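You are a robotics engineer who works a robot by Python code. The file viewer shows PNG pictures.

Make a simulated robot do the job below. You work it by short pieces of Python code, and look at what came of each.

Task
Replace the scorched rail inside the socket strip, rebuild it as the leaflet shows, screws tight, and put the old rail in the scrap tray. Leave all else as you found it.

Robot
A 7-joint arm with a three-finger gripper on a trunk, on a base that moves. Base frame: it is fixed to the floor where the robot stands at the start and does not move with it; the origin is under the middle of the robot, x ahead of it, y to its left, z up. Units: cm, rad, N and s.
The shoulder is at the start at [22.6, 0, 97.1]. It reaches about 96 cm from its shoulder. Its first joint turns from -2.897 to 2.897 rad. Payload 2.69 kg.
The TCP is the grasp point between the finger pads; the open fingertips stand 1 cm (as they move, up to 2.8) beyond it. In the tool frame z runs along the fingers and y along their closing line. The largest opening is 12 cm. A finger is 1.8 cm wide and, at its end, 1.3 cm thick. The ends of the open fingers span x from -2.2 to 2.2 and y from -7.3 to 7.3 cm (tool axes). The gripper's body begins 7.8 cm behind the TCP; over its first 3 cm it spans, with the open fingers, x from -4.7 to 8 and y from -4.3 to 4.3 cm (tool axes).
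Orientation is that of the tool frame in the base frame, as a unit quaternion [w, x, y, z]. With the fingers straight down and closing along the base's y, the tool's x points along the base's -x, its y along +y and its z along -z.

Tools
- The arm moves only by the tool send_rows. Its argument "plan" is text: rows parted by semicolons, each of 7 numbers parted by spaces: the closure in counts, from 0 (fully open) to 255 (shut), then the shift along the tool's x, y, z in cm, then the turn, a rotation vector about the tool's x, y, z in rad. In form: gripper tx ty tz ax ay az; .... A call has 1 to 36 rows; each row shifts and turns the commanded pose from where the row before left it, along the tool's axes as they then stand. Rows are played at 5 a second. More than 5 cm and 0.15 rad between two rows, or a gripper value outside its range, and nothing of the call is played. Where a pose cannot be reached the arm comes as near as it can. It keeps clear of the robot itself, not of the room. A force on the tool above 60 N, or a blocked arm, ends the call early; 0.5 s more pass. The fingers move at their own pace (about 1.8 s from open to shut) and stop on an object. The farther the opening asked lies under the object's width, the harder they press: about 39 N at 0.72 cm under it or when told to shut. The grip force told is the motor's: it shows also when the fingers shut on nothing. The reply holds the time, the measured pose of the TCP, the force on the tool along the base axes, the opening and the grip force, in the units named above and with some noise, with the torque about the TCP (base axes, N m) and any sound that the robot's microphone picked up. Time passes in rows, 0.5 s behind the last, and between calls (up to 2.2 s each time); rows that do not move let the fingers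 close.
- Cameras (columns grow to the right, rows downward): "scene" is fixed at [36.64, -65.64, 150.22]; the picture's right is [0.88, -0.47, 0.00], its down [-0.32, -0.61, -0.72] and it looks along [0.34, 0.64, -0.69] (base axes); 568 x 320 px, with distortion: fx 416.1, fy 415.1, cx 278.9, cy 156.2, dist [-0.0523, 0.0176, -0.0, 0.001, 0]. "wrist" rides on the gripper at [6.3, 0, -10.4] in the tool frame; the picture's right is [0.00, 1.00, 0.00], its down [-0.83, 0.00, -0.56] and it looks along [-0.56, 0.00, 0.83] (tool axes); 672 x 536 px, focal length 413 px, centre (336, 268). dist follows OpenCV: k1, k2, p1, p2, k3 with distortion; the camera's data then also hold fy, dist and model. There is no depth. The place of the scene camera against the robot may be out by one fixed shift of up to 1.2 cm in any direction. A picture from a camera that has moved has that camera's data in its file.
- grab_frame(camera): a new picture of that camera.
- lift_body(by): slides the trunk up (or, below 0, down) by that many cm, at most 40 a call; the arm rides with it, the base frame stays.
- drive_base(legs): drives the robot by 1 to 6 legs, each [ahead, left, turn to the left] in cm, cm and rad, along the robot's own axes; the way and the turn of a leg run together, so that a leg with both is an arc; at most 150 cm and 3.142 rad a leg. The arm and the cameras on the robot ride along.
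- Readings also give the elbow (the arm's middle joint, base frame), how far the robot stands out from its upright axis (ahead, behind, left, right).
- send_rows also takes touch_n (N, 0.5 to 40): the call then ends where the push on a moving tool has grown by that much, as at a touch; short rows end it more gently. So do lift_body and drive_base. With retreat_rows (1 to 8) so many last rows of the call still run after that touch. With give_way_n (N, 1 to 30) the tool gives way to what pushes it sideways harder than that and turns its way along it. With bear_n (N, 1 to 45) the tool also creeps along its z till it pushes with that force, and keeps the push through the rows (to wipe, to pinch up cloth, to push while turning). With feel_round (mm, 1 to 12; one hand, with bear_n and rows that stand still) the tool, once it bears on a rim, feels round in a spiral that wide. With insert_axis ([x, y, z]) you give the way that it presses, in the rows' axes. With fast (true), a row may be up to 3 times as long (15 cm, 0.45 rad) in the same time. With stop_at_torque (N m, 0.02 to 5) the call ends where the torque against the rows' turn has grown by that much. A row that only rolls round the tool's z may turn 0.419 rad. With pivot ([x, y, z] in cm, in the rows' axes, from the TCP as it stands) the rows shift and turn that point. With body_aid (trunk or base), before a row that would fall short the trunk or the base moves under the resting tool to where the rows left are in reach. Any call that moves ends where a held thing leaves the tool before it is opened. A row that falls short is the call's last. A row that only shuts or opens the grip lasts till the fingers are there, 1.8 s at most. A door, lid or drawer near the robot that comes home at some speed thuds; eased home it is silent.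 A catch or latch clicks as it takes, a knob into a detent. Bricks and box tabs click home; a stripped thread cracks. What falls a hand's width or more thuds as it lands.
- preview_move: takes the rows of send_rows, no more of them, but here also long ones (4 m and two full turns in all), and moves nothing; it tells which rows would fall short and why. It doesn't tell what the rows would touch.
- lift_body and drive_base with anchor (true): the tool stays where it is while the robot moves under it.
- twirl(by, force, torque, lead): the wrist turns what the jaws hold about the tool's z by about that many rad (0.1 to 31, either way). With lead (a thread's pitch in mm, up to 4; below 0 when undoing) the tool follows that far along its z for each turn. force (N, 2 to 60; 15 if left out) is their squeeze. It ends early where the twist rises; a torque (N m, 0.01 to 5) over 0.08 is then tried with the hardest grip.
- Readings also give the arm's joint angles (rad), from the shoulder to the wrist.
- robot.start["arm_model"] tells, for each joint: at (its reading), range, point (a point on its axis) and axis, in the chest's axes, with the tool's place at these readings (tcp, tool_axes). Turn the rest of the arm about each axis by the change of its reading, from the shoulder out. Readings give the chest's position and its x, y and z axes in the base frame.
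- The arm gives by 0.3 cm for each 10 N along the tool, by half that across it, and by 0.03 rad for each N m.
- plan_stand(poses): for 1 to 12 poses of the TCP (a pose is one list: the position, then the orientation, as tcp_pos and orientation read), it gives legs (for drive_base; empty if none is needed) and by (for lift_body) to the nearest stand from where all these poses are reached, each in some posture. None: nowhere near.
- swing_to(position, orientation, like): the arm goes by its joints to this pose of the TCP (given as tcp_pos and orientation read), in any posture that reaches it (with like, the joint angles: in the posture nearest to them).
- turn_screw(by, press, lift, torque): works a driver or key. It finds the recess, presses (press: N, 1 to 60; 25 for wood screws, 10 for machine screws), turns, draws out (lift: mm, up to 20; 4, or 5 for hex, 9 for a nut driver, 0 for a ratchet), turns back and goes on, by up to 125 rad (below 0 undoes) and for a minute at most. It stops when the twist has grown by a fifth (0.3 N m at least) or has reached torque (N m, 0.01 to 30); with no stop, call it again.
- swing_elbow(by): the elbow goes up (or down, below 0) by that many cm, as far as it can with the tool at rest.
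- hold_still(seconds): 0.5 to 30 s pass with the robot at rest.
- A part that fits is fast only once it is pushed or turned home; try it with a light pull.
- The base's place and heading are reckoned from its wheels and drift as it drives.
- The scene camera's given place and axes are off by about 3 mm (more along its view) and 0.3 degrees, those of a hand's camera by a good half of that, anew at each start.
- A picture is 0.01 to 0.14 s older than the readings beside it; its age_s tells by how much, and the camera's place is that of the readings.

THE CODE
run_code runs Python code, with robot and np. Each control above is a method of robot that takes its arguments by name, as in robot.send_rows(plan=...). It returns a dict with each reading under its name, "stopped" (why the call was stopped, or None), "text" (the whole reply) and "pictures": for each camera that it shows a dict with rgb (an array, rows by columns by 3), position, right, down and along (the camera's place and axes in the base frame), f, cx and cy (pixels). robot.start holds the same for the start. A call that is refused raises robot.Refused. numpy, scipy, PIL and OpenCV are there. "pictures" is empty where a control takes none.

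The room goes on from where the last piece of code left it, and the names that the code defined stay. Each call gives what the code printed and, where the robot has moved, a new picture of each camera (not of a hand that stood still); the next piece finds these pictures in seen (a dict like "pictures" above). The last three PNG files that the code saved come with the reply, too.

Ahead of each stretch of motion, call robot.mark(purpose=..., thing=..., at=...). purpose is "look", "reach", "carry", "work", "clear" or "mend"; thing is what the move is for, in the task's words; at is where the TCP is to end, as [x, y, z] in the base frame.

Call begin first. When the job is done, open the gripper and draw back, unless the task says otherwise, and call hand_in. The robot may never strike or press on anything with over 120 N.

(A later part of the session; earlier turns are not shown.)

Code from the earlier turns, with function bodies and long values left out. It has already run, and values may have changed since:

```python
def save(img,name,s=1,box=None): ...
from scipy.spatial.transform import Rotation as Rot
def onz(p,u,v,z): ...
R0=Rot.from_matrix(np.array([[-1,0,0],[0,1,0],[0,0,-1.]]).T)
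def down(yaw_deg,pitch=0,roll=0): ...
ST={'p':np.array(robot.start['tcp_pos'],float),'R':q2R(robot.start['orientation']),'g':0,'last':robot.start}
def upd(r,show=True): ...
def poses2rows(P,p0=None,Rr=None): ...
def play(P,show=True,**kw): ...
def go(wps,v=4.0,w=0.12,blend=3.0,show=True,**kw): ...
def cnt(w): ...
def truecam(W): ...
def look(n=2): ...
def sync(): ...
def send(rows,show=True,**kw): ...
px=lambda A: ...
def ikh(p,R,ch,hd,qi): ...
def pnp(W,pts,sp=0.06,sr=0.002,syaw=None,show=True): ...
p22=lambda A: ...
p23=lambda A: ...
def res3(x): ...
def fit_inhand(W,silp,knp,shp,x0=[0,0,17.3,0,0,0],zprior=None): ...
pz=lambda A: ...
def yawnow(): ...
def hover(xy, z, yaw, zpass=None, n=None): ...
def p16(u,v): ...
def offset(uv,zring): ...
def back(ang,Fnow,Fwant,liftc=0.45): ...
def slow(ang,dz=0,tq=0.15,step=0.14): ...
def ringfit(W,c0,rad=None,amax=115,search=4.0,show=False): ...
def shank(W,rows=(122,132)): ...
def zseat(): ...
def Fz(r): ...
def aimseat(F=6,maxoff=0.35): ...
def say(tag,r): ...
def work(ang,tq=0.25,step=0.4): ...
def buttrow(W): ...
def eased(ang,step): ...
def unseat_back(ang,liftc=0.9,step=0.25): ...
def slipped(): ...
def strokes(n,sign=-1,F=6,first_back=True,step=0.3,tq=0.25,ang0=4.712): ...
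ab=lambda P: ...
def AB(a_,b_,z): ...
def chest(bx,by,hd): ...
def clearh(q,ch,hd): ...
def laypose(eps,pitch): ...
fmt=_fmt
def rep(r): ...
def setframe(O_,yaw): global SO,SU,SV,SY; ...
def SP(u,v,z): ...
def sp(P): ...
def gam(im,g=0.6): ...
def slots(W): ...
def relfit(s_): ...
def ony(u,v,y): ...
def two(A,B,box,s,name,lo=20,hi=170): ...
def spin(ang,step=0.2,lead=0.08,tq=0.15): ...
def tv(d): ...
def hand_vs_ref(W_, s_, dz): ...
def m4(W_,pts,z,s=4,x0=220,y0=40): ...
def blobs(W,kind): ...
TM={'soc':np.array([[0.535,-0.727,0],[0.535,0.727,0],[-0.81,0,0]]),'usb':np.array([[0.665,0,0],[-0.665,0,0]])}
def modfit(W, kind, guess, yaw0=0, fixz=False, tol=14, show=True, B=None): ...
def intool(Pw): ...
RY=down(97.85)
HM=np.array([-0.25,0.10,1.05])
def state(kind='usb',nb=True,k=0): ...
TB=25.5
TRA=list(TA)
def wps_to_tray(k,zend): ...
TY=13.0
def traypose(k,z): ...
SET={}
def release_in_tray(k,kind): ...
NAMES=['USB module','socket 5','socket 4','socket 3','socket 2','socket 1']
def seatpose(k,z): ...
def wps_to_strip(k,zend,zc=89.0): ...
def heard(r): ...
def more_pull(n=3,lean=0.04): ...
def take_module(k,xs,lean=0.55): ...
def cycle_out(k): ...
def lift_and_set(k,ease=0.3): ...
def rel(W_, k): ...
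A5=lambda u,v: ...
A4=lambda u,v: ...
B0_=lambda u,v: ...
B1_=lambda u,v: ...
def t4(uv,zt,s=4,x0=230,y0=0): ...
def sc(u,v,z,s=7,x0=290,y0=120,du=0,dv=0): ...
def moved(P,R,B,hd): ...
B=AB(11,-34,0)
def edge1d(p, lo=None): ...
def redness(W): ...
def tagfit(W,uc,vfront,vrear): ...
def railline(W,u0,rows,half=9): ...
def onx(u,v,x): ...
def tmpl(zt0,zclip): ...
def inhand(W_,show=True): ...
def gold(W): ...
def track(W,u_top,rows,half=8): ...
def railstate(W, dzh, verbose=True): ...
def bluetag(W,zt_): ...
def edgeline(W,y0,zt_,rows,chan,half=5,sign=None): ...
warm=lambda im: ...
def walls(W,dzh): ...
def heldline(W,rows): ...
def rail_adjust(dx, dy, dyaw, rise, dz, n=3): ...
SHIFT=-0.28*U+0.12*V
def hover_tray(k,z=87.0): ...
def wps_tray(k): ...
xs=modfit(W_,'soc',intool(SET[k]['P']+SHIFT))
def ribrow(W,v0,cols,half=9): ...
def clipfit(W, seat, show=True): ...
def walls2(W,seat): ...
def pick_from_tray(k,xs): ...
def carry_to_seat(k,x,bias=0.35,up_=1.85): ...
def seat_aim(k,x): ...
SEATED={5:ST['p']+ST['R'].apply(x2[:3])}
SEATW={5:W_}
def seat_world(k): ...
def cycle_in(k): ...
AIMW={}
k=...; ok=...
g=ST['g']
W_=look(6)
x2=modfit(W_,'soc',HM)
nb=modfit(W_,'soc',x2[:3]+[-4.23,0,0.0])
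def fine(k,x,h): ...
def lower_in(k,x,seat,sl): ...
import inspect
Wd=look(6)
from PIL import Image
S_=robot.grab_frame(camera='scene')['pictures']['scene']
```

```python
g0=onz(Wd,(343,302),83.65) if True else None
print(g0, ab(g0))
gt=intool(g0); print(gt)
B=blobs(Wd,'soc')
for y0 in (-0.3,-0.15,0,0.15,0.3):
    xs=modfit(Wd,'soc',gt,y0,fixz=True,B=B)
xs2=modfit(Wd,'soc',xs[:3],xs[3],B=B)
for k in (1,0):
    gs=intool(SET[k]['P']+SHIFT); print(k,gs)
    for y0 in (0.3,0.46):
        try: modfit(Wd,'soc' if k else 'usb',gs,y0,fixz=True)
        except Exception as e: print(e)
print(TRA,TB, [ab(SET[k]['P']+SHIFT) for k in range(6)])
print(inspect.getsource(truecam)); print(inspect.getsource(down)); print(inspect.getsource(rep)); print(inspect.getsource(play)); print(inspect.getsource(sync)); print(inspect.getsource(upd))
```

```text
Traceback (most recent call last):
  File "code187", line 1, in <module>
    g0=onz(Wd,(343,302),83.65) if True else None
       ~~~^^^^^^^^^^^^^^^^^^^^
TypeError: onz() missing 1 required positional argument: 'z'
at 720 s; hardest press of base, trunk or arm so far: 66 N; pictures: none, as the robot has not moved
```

```python
g0=onz(Wd,343,302,83.65)
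print(g0, ab(g0))
gt=intool(g0); print(gt)
B=blobs(Wd,'soc')
for y0 in (-0.3,-0.15,0,0.15,0.3):
    xs=modfit(Wd,'soc',gt,y0,fixz=True,B=B)
xs2=modfit(Wd,'soc',xs[:3],xs[3],B=B)
for k in (1,0):
    gs=intool(SET[k]['P']+SHIFT); print(k,gs)
    for y0 in (0.3,0.46):
        try: modfit(Wd,'soc' if k else 'usb',gs,y0,fixz=True)
        except Exception as e: print(e)
print(TRA,TB, [ab(SET[k]['P']+SHIFT) for k in range(6)])
```

```text
[65.98 31.81 83.65] [69.48 23.17 83.65]
[-7.32  0.32  6.83]
soc [-7.6  -0.46  6.82] turn -35.68 rms 2.01
soc [-7.52  0.39  6.83] turn 15.48 rms 0.07
soc [-7.52  0.39  6.83] turn 15.48 rms 0.07
soc [-7.52  0.39  6.83] turn 15.48 rms 0.07
soc [-7.52  0.39  6.83] turn 15.48 rms 0.07
soc [-7.58  0.39  6.9 ] turn 15.48 rms 0.05
1 [-18.13  -2.19   6.99]
soc [-17.4   -4.48   6.99] turn 37.11 rms 7.52
soc [-18.4   -3.02   7.  ] turn 32.25 rms 7.06
0 [-22.04  -4.25   6.91]
usb [-21.55  -4.12   6.91] turn 6.48 rms 3.73
usb [-21.55  -4.12   6.91] turn 6.48 rms 3.73
[84.4, 80.0, 75.6, 71.2, 66.8, 62.4] 25.5 [array([84.37, 27.16, 83.68]), array([79.97, 26.82, 83.57]), array([75.44, 26.36, 83.67]), array([70.94, 25.94, 83.72]), array([66.46, 25.54, 83.71]), array([62.2 , 25.13, 83.62])]
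at 720 s; hardest press of base, trunk or arm so far: 66 N; pictures: none, as the robot has not moved
```

```python
xs=modfit(Wd,'soc',[-7.55,0.39,6.85],0.27,B=B)
Pm=ST['p']+ST['R'].apply(xs[:3]); print(Pm,ab(Pm))
Rg=ST['R']*Rot.from_euler('z',xs[3]); e=(Rg*R0.inv()).as_euler('ZYX',degrees=True); print(e); Rg=down(e[0])
pg=Pm-Rg.apply(HM+[0,-0.02,0]); pg[2]=83.65+1.05-0.2
for nm,t in [('single out',[[-0.93,-2.65-1.3,2.5],[0.93,-2.65-1.3,2.5]]),('pair out',[[-2.2,2.65+1.3,2.5],[2.2,2.65+1.3,2.5]]),('body',[[-4.7,-4.3,-7.8],[8,-4.3,-7.8],[-4.7,4.3,-7.8]])]:
    print(nm,[ab(pg+Rg.apply(x)) for x in t])
for P in [(66.9,24.9,80.5),(82,26.6,106.6)]: print(ab(np.array(P)+SHIFT))
save(np.clip(Wd['rgb'],0,255),'z.png',5,(270,220,410,480))
print(TM)
```

```text
soc [-7.58  0.39  6.9 ] turn 15.48 rms 0.05
[66.13 32.04 83.58] [69.66 23.37 83.58]
[24.04 -0.42  0.63]
single out [array([71.47, 19.71, 82.  ]), array([69.69, 19.17, 82.  ])]
pair out [array([70.41, 27.64, 82.  ]), array([66.2 , 26.37, 82.  ])]
body [array([75.18, 20.46, 92.3 ]), array([63.02, 16.8 , 92.3 ]), array([72.71, 28.7 , 92.3 ])]
[69.24 16.32 80.5 ]
[ 84.44  16.09 106.6 ]
{'soc': array([[ 0.54, -0.73,  0.  ],
       [ 0.54,  0.73,  0.  ],
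       [-0.81,  0.  ,  0.  ]]), 'usb': array([[ 0.67,  0.  ,  0.  ],
       [-0.67,  0.  ,  0.  ]])}
at 720 s; hardest press of base, trunk or arm so far: 66 N; pictures: z.png
```

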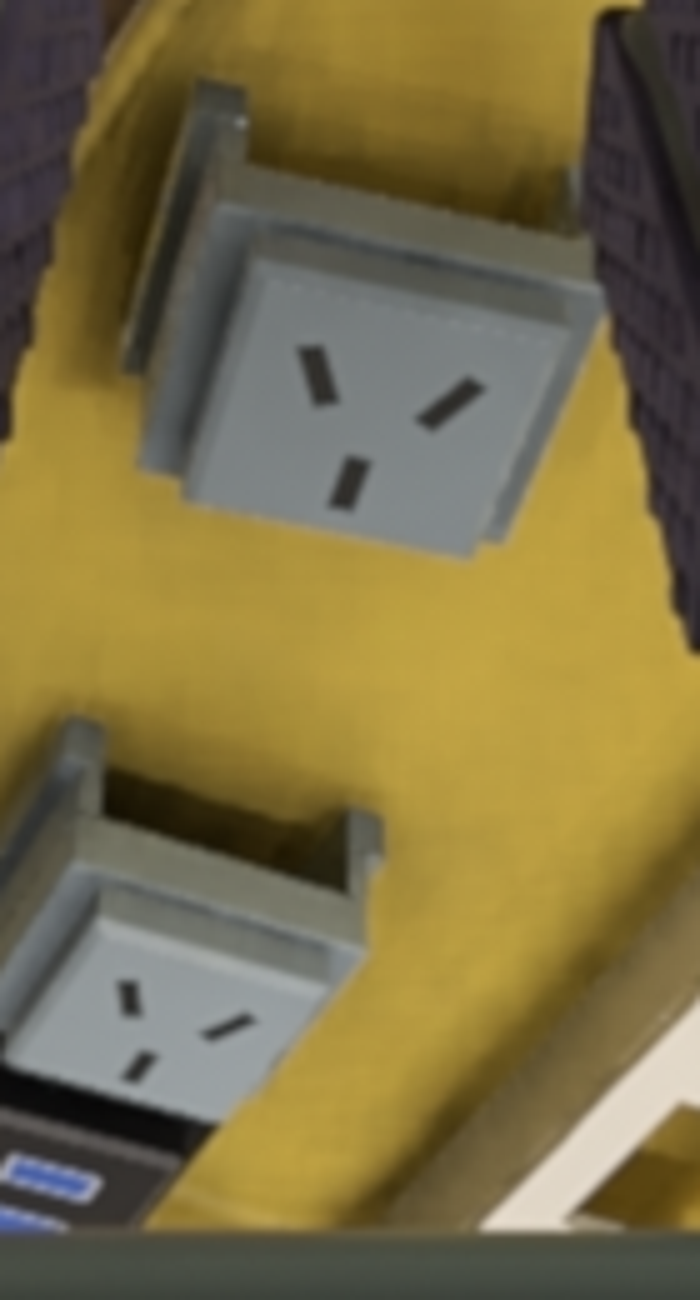

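```python
HM2=np.array([-0.25,0.10,0.87])
def pick_from_tray(k,xs):
    kind='usb' if k==0 else 'soc'
    Pm=ST['p']+ST['R'].apply(xs[:3]); R=ST['R']*Rot.from_euler('z',xs[3]); e=(R*R0.inv()).as_euler('ZYX',degrees=True); R=down(e[0])
    pg=Pm-R.apply(HM2+[0,-0.02,0]); go_=cnt(5.3); g=cnt(3.5)
    r=send(poses2rows([(pg+[0,0,1.2],R,go_),(pg+[0,0,0.35],R,go_),(pg,R,go_)])+[fmt(g)]*2,touch_n=6); ST['g']=g
    if r['stopped'] or abs(r['gripper_width']-4.39)>0.12: print('CHECK grip'); return None
    W_=look(4); GRW[k]=W_; x=modfit(W_,kind,HM2); return x
GRW={}
ph=pg.copy(); ph[2]=87.0
robot.mark(purpose='mend',thing=NAMES[2],at=list(map(float,pg)))
ST['g']=cnt(4.2)
r=go([(np.r_[ph[:2],88.6],Rg,cnt(5.3)),(ph,Rg,cnt(5.3))],v=3.0,w=0.12,blend=1.5,show=False); sync(); rep(r)
W_=look(5); gs=intool(Pm); xs=modfit(W_,'soc',gs); print(gs)
save(np.clip(W_['rgb'],0,255),'z.png',1.5)
```

```text
t 722.6 ab [69.46 23.16 87.16] ypr [24.37  0.08  0.17] F [-0.6 -0.2 -0.4] T [-0.03, 0.02, 0.0] w 5.31 gf 0.0 q [-0.98  1.67  1.9   1.65  2.4 ] 
soc [-0.18  0.15  3.52] turn 0.42 rms 0.04
[-0.25  0.13  3.58]
at 723 s; hardest press of base, trunk or arm so far: 66 N; pictures: scene, wrist, z.png
```

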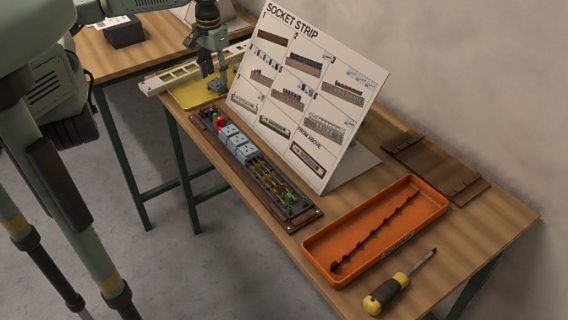

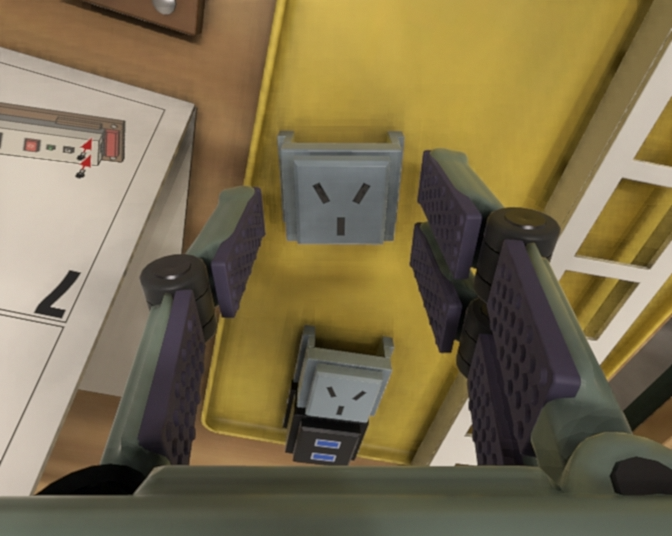

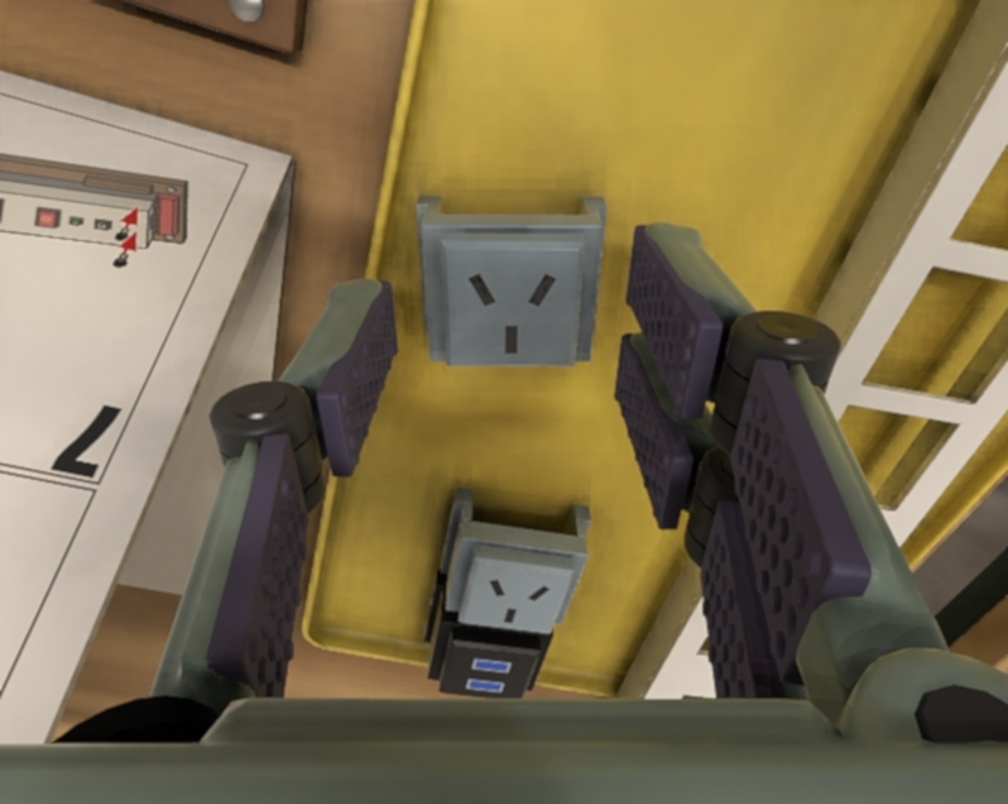

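```python
x=pick_from_tray(2,xs)
save(np.clip(GRW[2]['rgb'],0,255),'z.png',3,(190,130,500,400))
```

```text
t 725.2 ab [69.48 23.24 84.46] ypr [23.82 -0.19 -0.17] F [-0.35 -0.12  0.14] T [0.02, -0.01, -0.03] w 4.4 gf 32.7 q [-0.99  1.63  1.92  1.61  2.4 ] 
soc [-0.2   0.07  0.8 ] turn 0.23 rms 0.03
at 725 s; hardest press of base, trunk or arm so far: 66 N; pictures: scene, wrist, z.png
```

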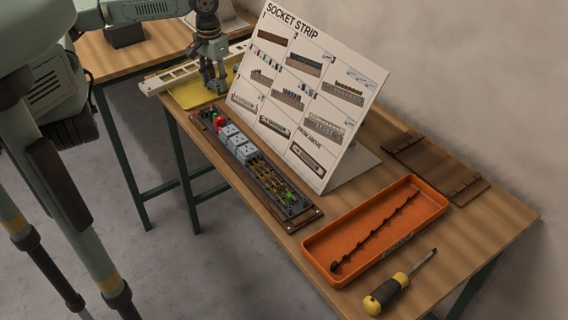

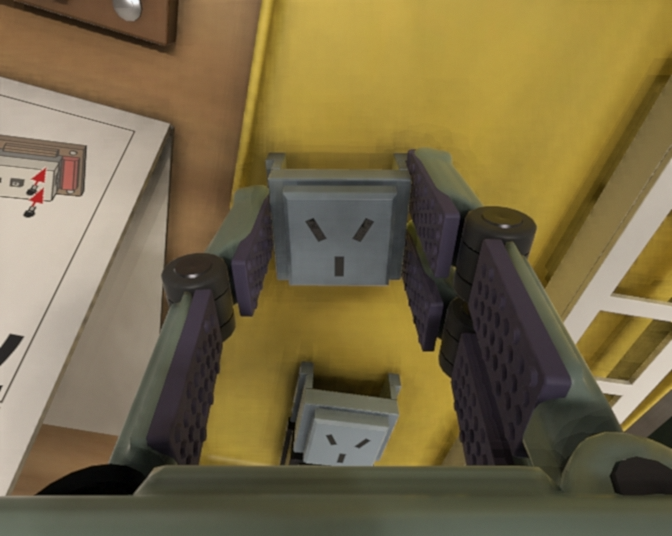

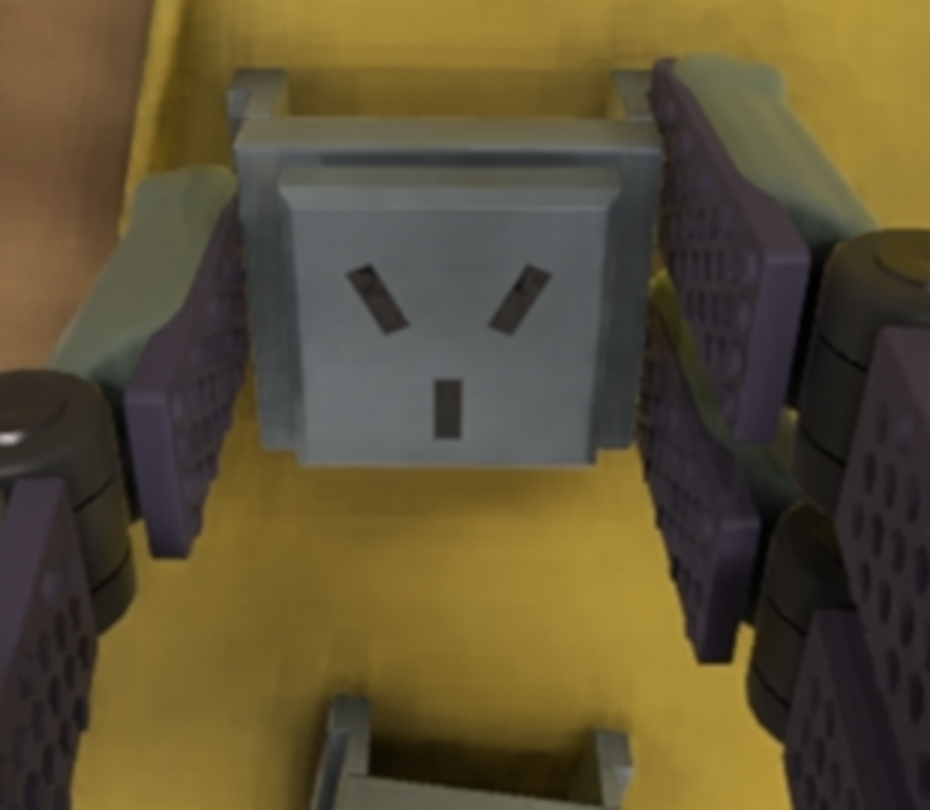

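```python
def carry_to_seat(k,x,bias=0.35,up_=1.85):
    p0=ST['p']; Ps=seat_world(k)-bias*SV; Pe=Ps+[0,0,up_]-RY.apply(x[:3])
    robot.mark(purpose='carry',thing=NAMES[k],at=list(map(float,seat_world(k)-RY.apply(x[:3]))))
    w=[(np.r_[p0[:2],89.2],None,None)]
    if ab(p0)[0]>72: w+=[(AB(66.5,TB,89.7),down(TY+12),None)]
    w+=[(AB(62.3,16.5,90.3),down(TY+(98-TY)*0.38),None),(np.r_[Pe[:2],90.1],RY,None),(Pe+[0,0,0.8],RY,None),(Pe,RY,None)]
    r=go(w,v=3.2,w=0.12,blend=2.2,show=False); sync(); rep(r); return r
r=carry_to_seat(2,x)
if not r['stopped']:
    W_,x,seat,sl=seat_aim(2,x); AIMW[2]=W_
    save(np.clip(W_['rgb'],0,255),'z.png',3,(190,20,500,400))
```

```text
t 728.9 ab [ 61.63 -11.63  87.15] ypr [97.66  0.14  0.02] F [0.6 0.5 0.2] T [0.02, -0.01, -0.05] w 4.4 gf 32.3 q [-0.36  1.87  2.29  1.43  0.12] 
soc [-0.21  0.07  0.81] turn 0.22 rms 0.03
  seat [-0.53 -0.22  2.65] slope -0.27 | guess [-0.49 -0.25  2.65] clips [3.16 3.18 3.25] yg -0.22 yw -0.24 width 5.57 sg -0.27 sw -0.11
at 729 s; hardest press of base, trunk or arm so far: 66 N; pictures: scene, wrist, z.png
```

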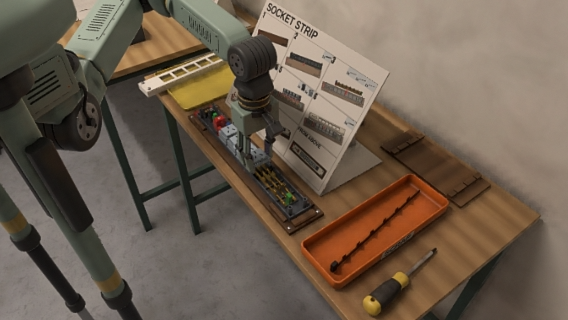

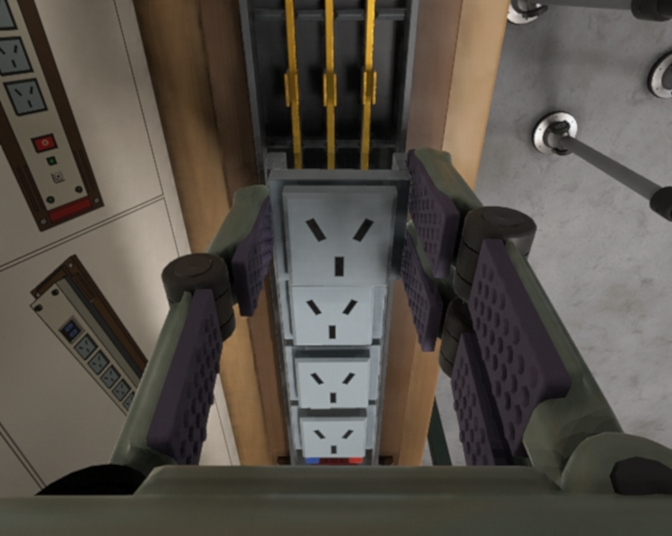

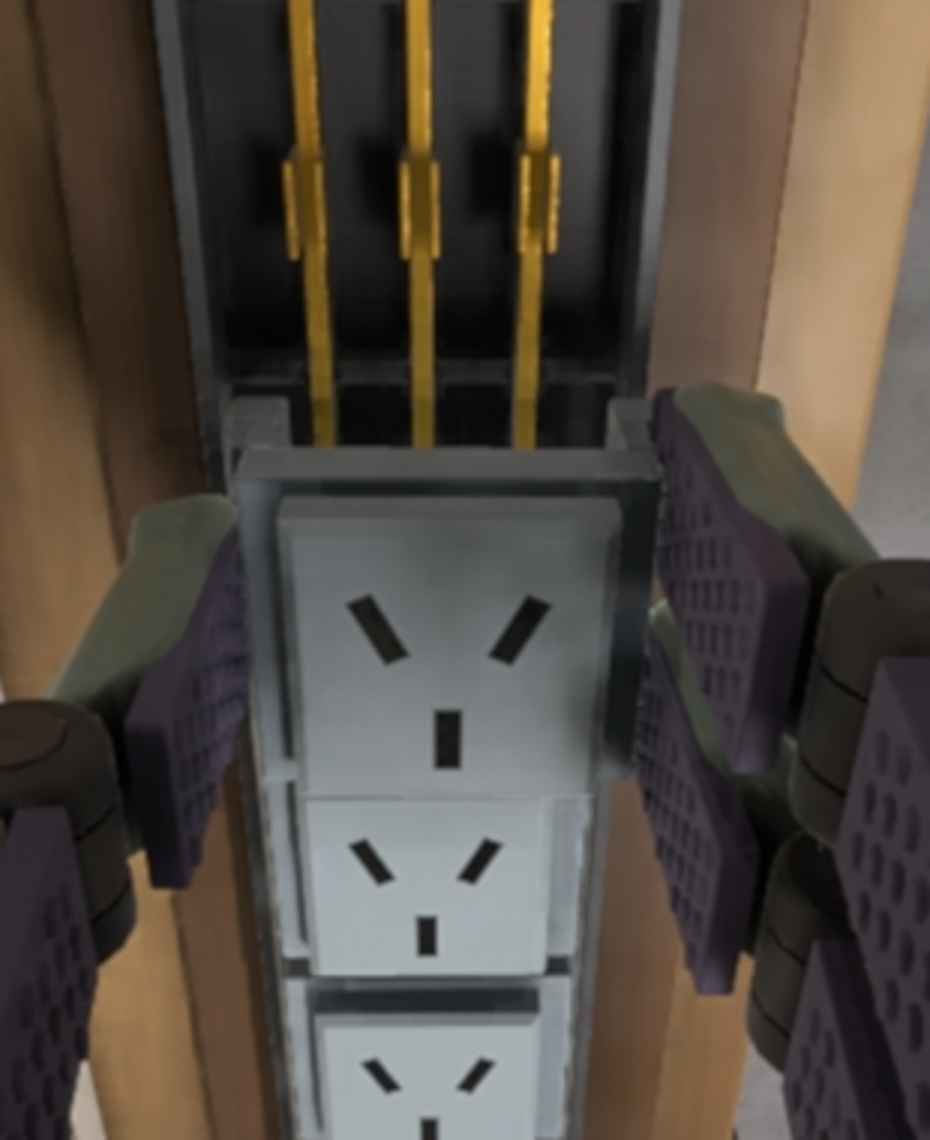

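```python
def finish_in(k,x,seat,sl):
    kind='usb' if k==0 else 'soc'
    r,Pe=lower_in(k,x,seat,sl)
    if not any('snap' in l for l in heard(r)):
        if ST['p'][2]-Pe[2]>0.3: print('CHECK stuck'); return False
        g=ST['g']; r=send([fmt(g,(0,0,0.1)),fmt(g,(0,0,0.1)),fmt(g,(0,0,0.1)),fmt(g),fmt(g)],touch_n=8)
        if not any('snap' in l for l in heard(r)): print('CHECK snap'); return False
    W_=look(4); x2=modfit(W_,kind,x[:3]); nb=modfit(W_,'soc',x2[:3]+[-4.23,0,0]); print('  to neighbour',np.round(nb[:3]-x2[:3],2))
    SEATED[k]=ST['p']+ST['R'].apply(x2[:3]); SEATW[k]=W_
    return True
ok=finish_in(2,x,seat,sl); print(ok)
```

```text
held [-0.21  0.07  0.81] 0.22 seat -0.17 0.13 2.05 slope 0.14
t 730.9 ab [ 61.85 -11.33  86.48] ypr [98.16  0.05  0.01] F [-0.1  0.4  0.5] T [0.01, 0.0, 0.01] w 4.4 gf 32.3 q [-0.36  1.86  2.29  1.42  0.12] stopped in row 4: the force on the tool changed by as much as was asked; the commanded pose now lies on the row's line, as far along as the tool got
  above seat 1.11
CHECK stuck
False
at 731 s; hardest press of base, trunk or arm so far: 66 N; pictures: scene, wrist
```

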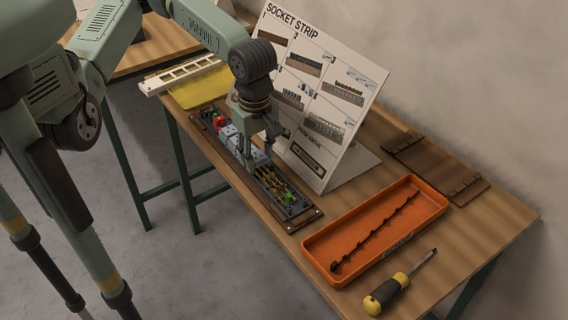

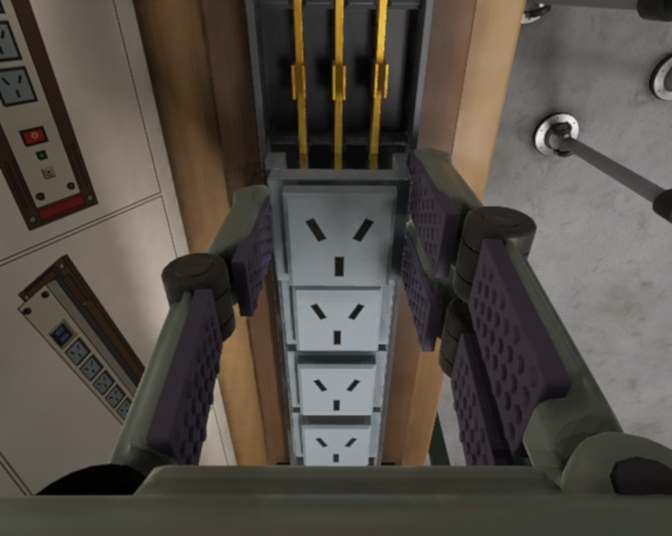

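```python
W_,x,seat,sl=fine(2,x,1.1)
B=blobs(W_,'soc'); nb=modfit(W_,'soc',x[:3]+[-4.21,0,1.1],B=B); nb2=modfit(W_,'soc',nb[:3]+[-4.21,0,0],B=B)
sg_=np.r_[x[0],x[1],nb[2]]; print(clipfit(W_,sg_),walls2(W_,sg_))
save(gam(W_['rgb']) if 'gam' in globals() else W_['rgb'],'z.png',6,(240,110,450,330))
for k in (5,4,3):
    Wk=SEATW.get(k)
    if Wk is not None:
        xk=modfit(Wk,'soc',HM); 
        if k<5: nbk=modfit(Wk,'soc',xk[:3]+[-4.21,0,0])
        print(k,clipfit(Wk,xk[:3]),walls2(Wk,xk[:3]))
```

```text
held [-0.21  0.07  0.81] 0.21 seat -0.17 0.04 1.92 slope 0.29
soc [-4.39  0.02  1.92] turn 0.30 rms 0.02
soc [-8.57 -0.01  1.87] turn 0.26 rms 0.05
(array([3.54, 3.52, 3.58]), np.float64(0.03758238809173836), np.float64(0.004235600818376034)) (np.float64(0.02508919505060682), np.float64(0.005758653386486682), np.float64(5.556388229157781))
soc [-0.26  0.08  0.95] turn 0.22 rms 0.08
5 (array([3.43, 3.43, 3.48]), np.float64(0.10075415859609432), np.float64(0.002035227052538641)) (np.float64(0.05953153419110659), np.float64(0.006010184996287644), np.float64(5.533503215944517))
soc [-0.25  0.07  1.03] turn 0.35 rms 0.06
soc [-4.45  0.04  1.02] turn 0.37 rms 0.03
4 (array([3.45, 3.45, 3.49]), np.float64(0.08484473108740488), np.float64(0.006192813129542591)) (np.float64(0.05971001308399514), np.float64(0.008429614329756687), np.float64(5.5341508275911835))
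soc [-0.32  0.08  1.11] turn 0.30 rms 0.05
soc [-4.52  0.04  1.11] turn 0.29 rms 0.02
3 (array([3.38, 3.39, 3.42]), np.float64(0.08211890921534543), np.float64(0.005928110731730409)) (np.float64(0.06521155095403855), np.float64(0.007331949357725669), np.float64(5.552953884643384))
at 731 s; hardest press of base, trunk or arm so far: 66 N; pictures: z.png
```

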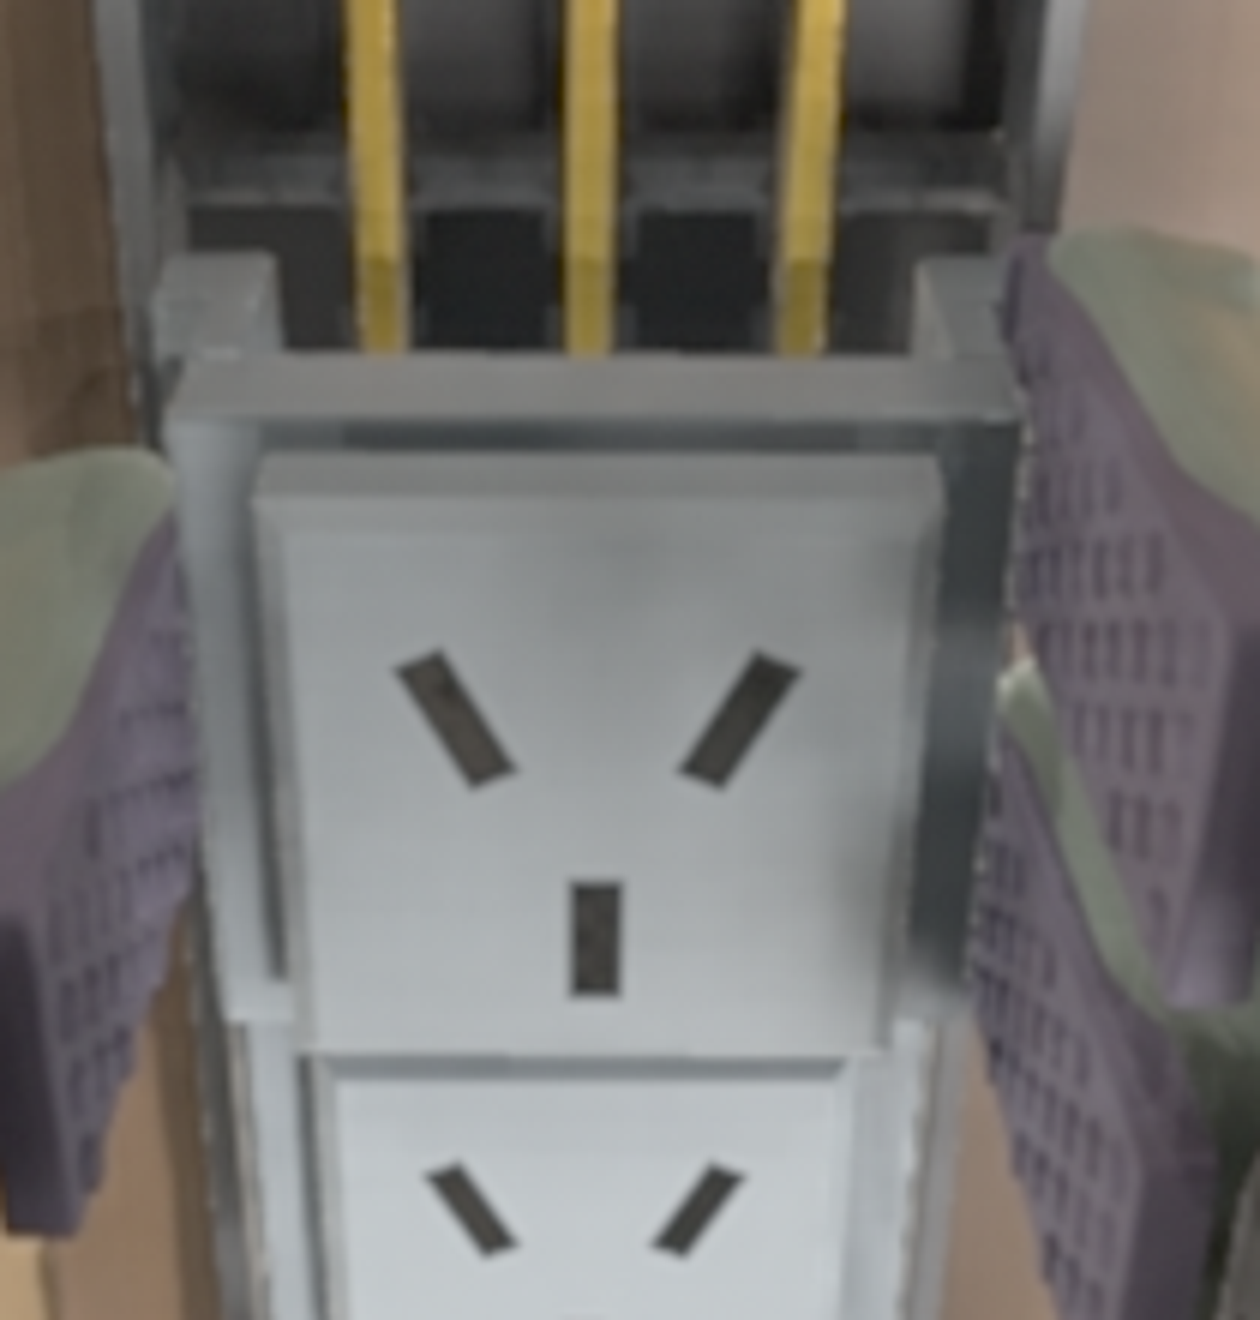

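```python
g=ST['g']; h=seat[2]-x[2]; zs=ST['p'][2]-h
rows=[fmt(g,(0.04,-0.04,-0.03)),fmt(g)]+[fmt(g,(0,0,h*f)) for f in (0.2,0.3,0.3,0.2)]+[fmt(g)]*2
r=send(rows,touch_n=5); print('above seat %.2f'%(ST['p'][2]-zs))
W_=look(4); x2=modfit(W_,'soc',x[:3]); nb=modfit(W_,'soc',x2[:3]+[-4.23,0,ST['p'][2]-zs]); print(np.round(nb[:3]-x2[:3],2))
```

```text
t 732.7 ab [ 61.94 -11.46  85.45] ypr [98.2   0.03 -0.04] F [-0.21  0.3  -0.07] T [0.04, 0.0, 0.01] w 4.4 gf 32.3 q [-0.35  1.85  2.29  1.41  0.11] 
above seat 0.08
soc [-0.21  0.07  0.81] turn 0.24 rms 0.04
soc [-4.44  0.06  0.94] turn 0.18 rms 0.04
[-4.23 -0.02  0.13]
at 733 s; hardest press of base, trunk or arm so far: 66 N; pictures: scene, wrist
```

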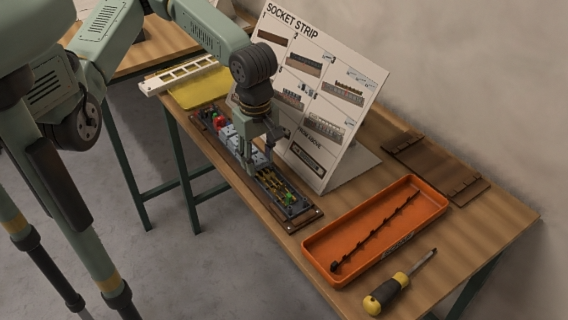

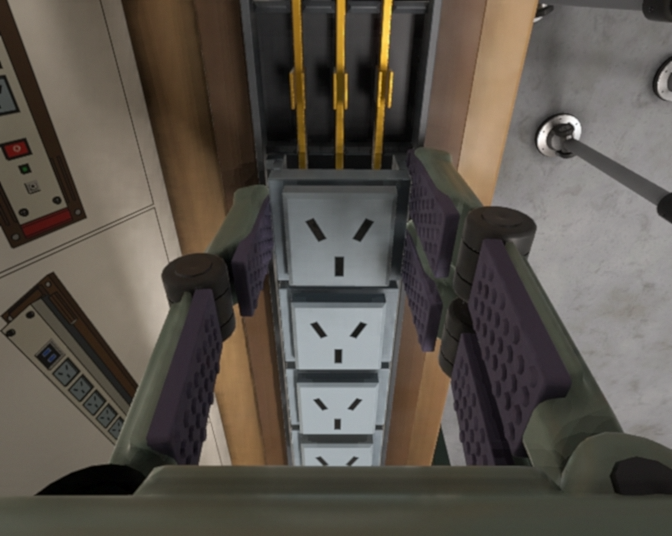

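```python
r=send([fmt(g,(0,0,0.1)),fmt(g,(0,0,0.1)),fmt(g,(0,0,0.08)),fmt(g),fmt(g)],touch_n=8)
W_=look(4); x2=modfit(W_,'soc',x[:3]); nb=modfit(W_,'soc',x2[:3]+[-4.23,0,0]); print(np.round(nb[:3]-x2[:3],2))
SEATED[2]=ST['p']+ST['R'].apply(x2[:3]); SEATW[2]=W_; print({k:np.round(ab(v),2) for k,v in SEATED.items()})
```

```text
t 733.9 ab [ 61.97 -11.41  85.32] ypr [98.2  -0.1  -0.12] F [-0.46  1.08  3.08] T [0.13, -0.07, 0.03] w 4.4 gf 33.0 q [-0.35  1.85  2.29  1.41  0.11] 
   | heard: snap
soc [-0.21  0.07  0.81] turn 0.23 rms 0.04
soc [-4.42  0.05  0.81] turn 0.22 rms 0.03
[-4.22 -0.02  0.01]
{5: array([61.75,  1.48, 84.59]), 4: array([61.71, -2.86, 84.59]), 3: array([61.83, -6.94, 84.57]), 2: array([ 61.89, -11.2 ,  84.52])}
at 734 s; hardest press of base, trunk or arm so far: 66 N; pictures: scene, wrist
```

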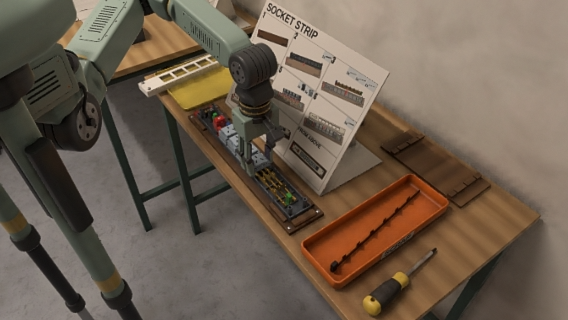

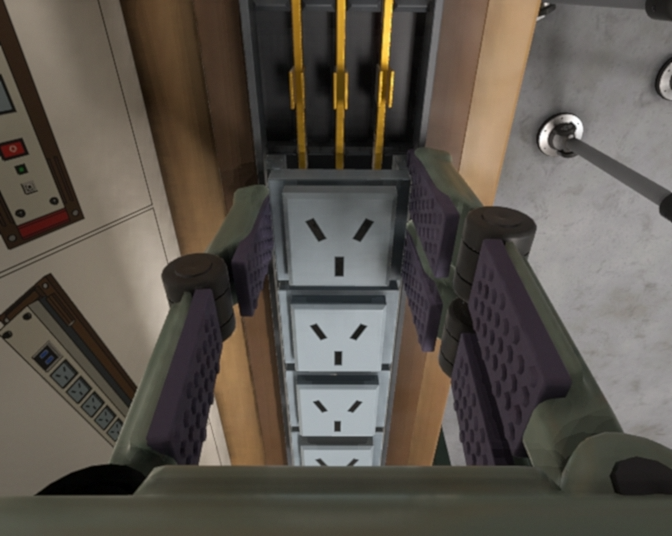

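```python
def fetch(k):
    robot.mark(purpose='clear',thing=NAMES[k+1],at=list(map(float,ST['p']+[0,0,3.5])))
    send([fmt(cnt(5.3))],show=False); ST['g']=cnt(5.3)
    robot.mark(purpose='reach',thing=NAMES[k],at=list(map(float,hover_tray(k,84.5)[0])))
    r=go(wps_tray(k),v=4.5,w=0.14,blend=2.0,show=False); sync(); rep(r)
    if r['stopped']: return None
    kind='usb' if k==0 else 'soc'; gs=intool(SET[k]['P']+SHIFT)
    if k==0: gs[2]=ST['p'][2]-83.62
    W_=look(4); HOVW[k]=W_; xs=modfit(W_,kind,gs)
    if np.linalg.norm(xs[:2]-gs[:2])>0.6 or abs(xs[2]-gs[2])>0.4 or abs(xs[3])>0.06: print('CHECK aim',gs); return None
    x=pick_from_tray(k,xs)
    if x is None: return None
    r=carry_to_seat(k,x)
    if r['stopped']: return None
    return x
HOVW={}
x=fetch(1)
if x is not None:
    W_=look(6); AIMW[1]=W_
    save(np.clip(W_['rgb'],0,255),'z.png',3,(190,20,500,400))
    x=modfit(W_,'soc',x[:3]); nb=modfit(W_,'soc',x[:3]+[-4.55,0,1.85]); nb2=modfit(W_,'soc',nb[:3]+[-4.21,0,0])
```

```text
t 738.1 ab [79.74 26.71 86.96] ypr [13.31  0.28 -0.06] F [-0.4  0.   0. ] T [-0.01, -0.01, -0.02] w 5.3 gf 0.1 q [-0.73  1.62  1.46  1.69  2.78] 
soc [-0.29  0.01  3.33] turn 0.20 rms 0.02
t 740.6 ab [79.77 26.76 84.59] ypr [13.05 -0.02  0.21] F [0.14 0.21 0.07] T [0.04, -0.02, -0.01] w 4.42 gf 31.1 q [-0.73  1.59  1.48  1.66  2.77] 
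soc [-0.18  0.09  0.94] turn -0.05 rms 0.04
t 745.6 ab [ 61.87 -15.92  87.23] ypr [97.61  0.14  0.24] F [0.6 0.9 0.1] T [-0.02, -0.05, -0.02] w 4.42 gf 39.2 q [-0.22  1.88  2.23  1.43  0.05] 
soc [-0.3   0.08  1.2 ] turn 0.21 rms 0.24
soc [-4.79 -0.07  2.74] turn -0.53 rms 0.04
soc [-8.95 -0.04  2.68] turn -0.50 rms 0.05
at 746 s; hardest press of base, trunk or arm so far: 66 N; pictures: scene, wrist, z.png
```

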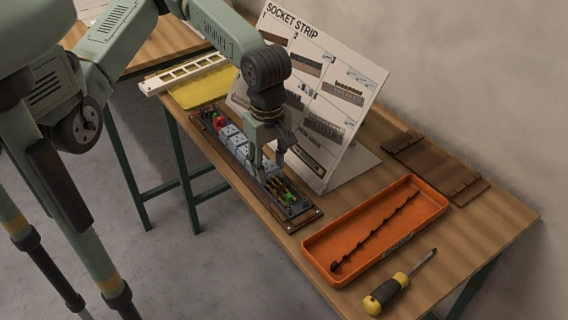

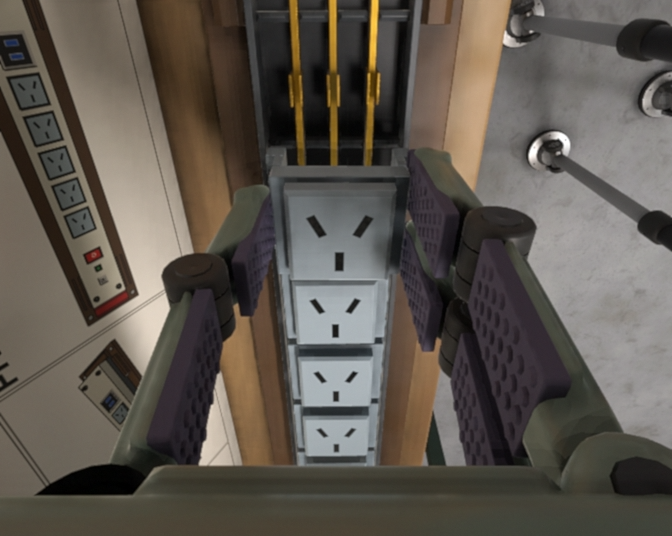

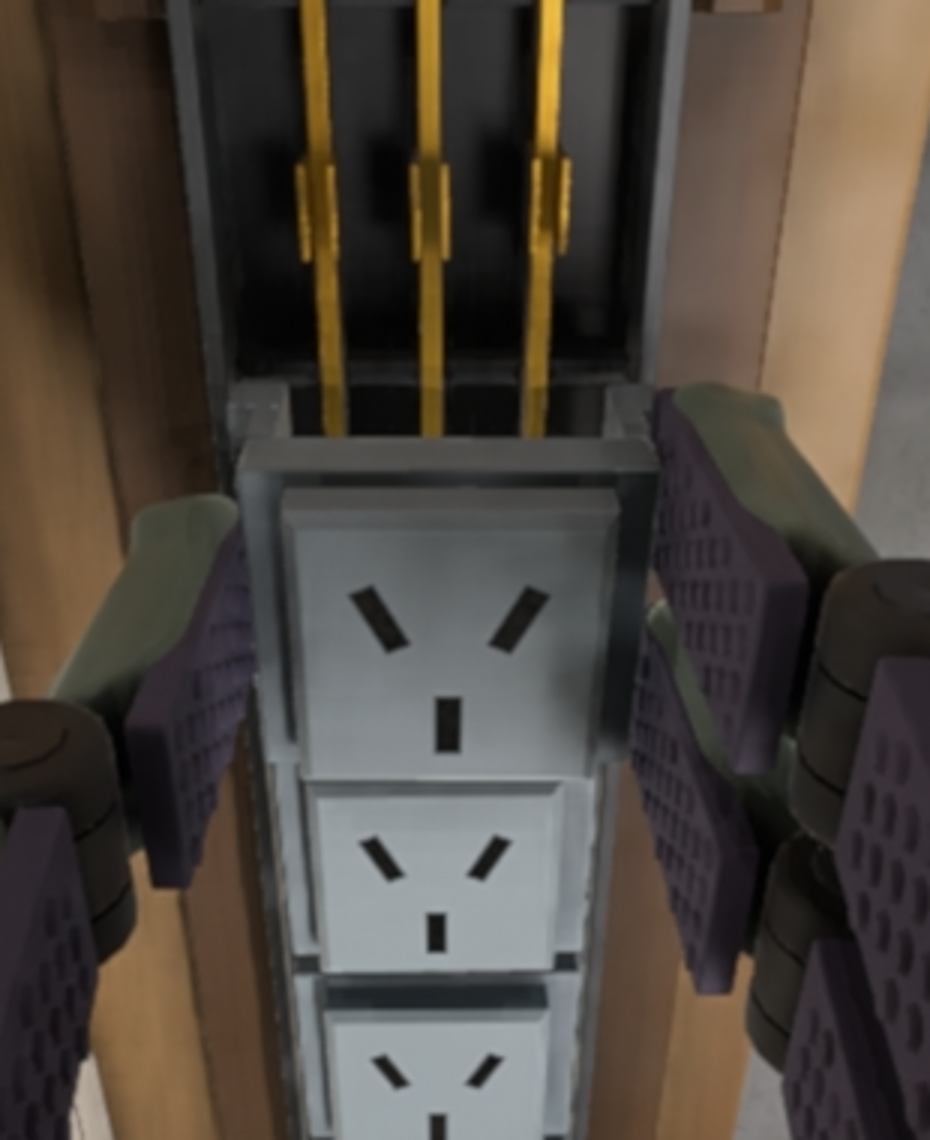

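```python
two(GRW[1],AIMW[1],(255,135,425,305),5,'z.png',0,200)
two(GRW[2],AIMW[2],(255,135,425,305),5,'z2.png',0,200)
print(ST['last']['text'])
```

```text
time_s: 745.6
tcp_pos: [63.3, -7.85, 87.21]
orientation: [0.002, 0.752, -0.659, -0.001]
wrist_force: [0.6, 0.9, 0.1]
torque: [-0.02, -0.05, -0.02]
gripper_width: 4.42
grip_force: 39.2
joint angles: [-0.22, 1.881, 1.51, 2.227, 1.283, 1.428, 0.049]
elbow: [53.53, 26.89, 115.19]
joints allow a turn about the tool's z of: [2.967, -3.142]
trunk travel left (down, up): [-61.6, -0.3]
robot x, y, heading: [9.43, -8.9, 0.602]
stands out: [64.1, 30.6, 30.6, 38.2]
chest position: [19.54, -1.62, 103.7]
chest axes: [[0.8232, 0.5677, 0.0], [-0.5677, 0.8232, 0.0], [0.0, 0.0, 1.0]]
hardest press of base, trunk or arm so far: 66 N
stops so far: 1
at 746 s; hardest press of base, trunk or arm so far: 66 N; pictures: z.png, z2.png
```

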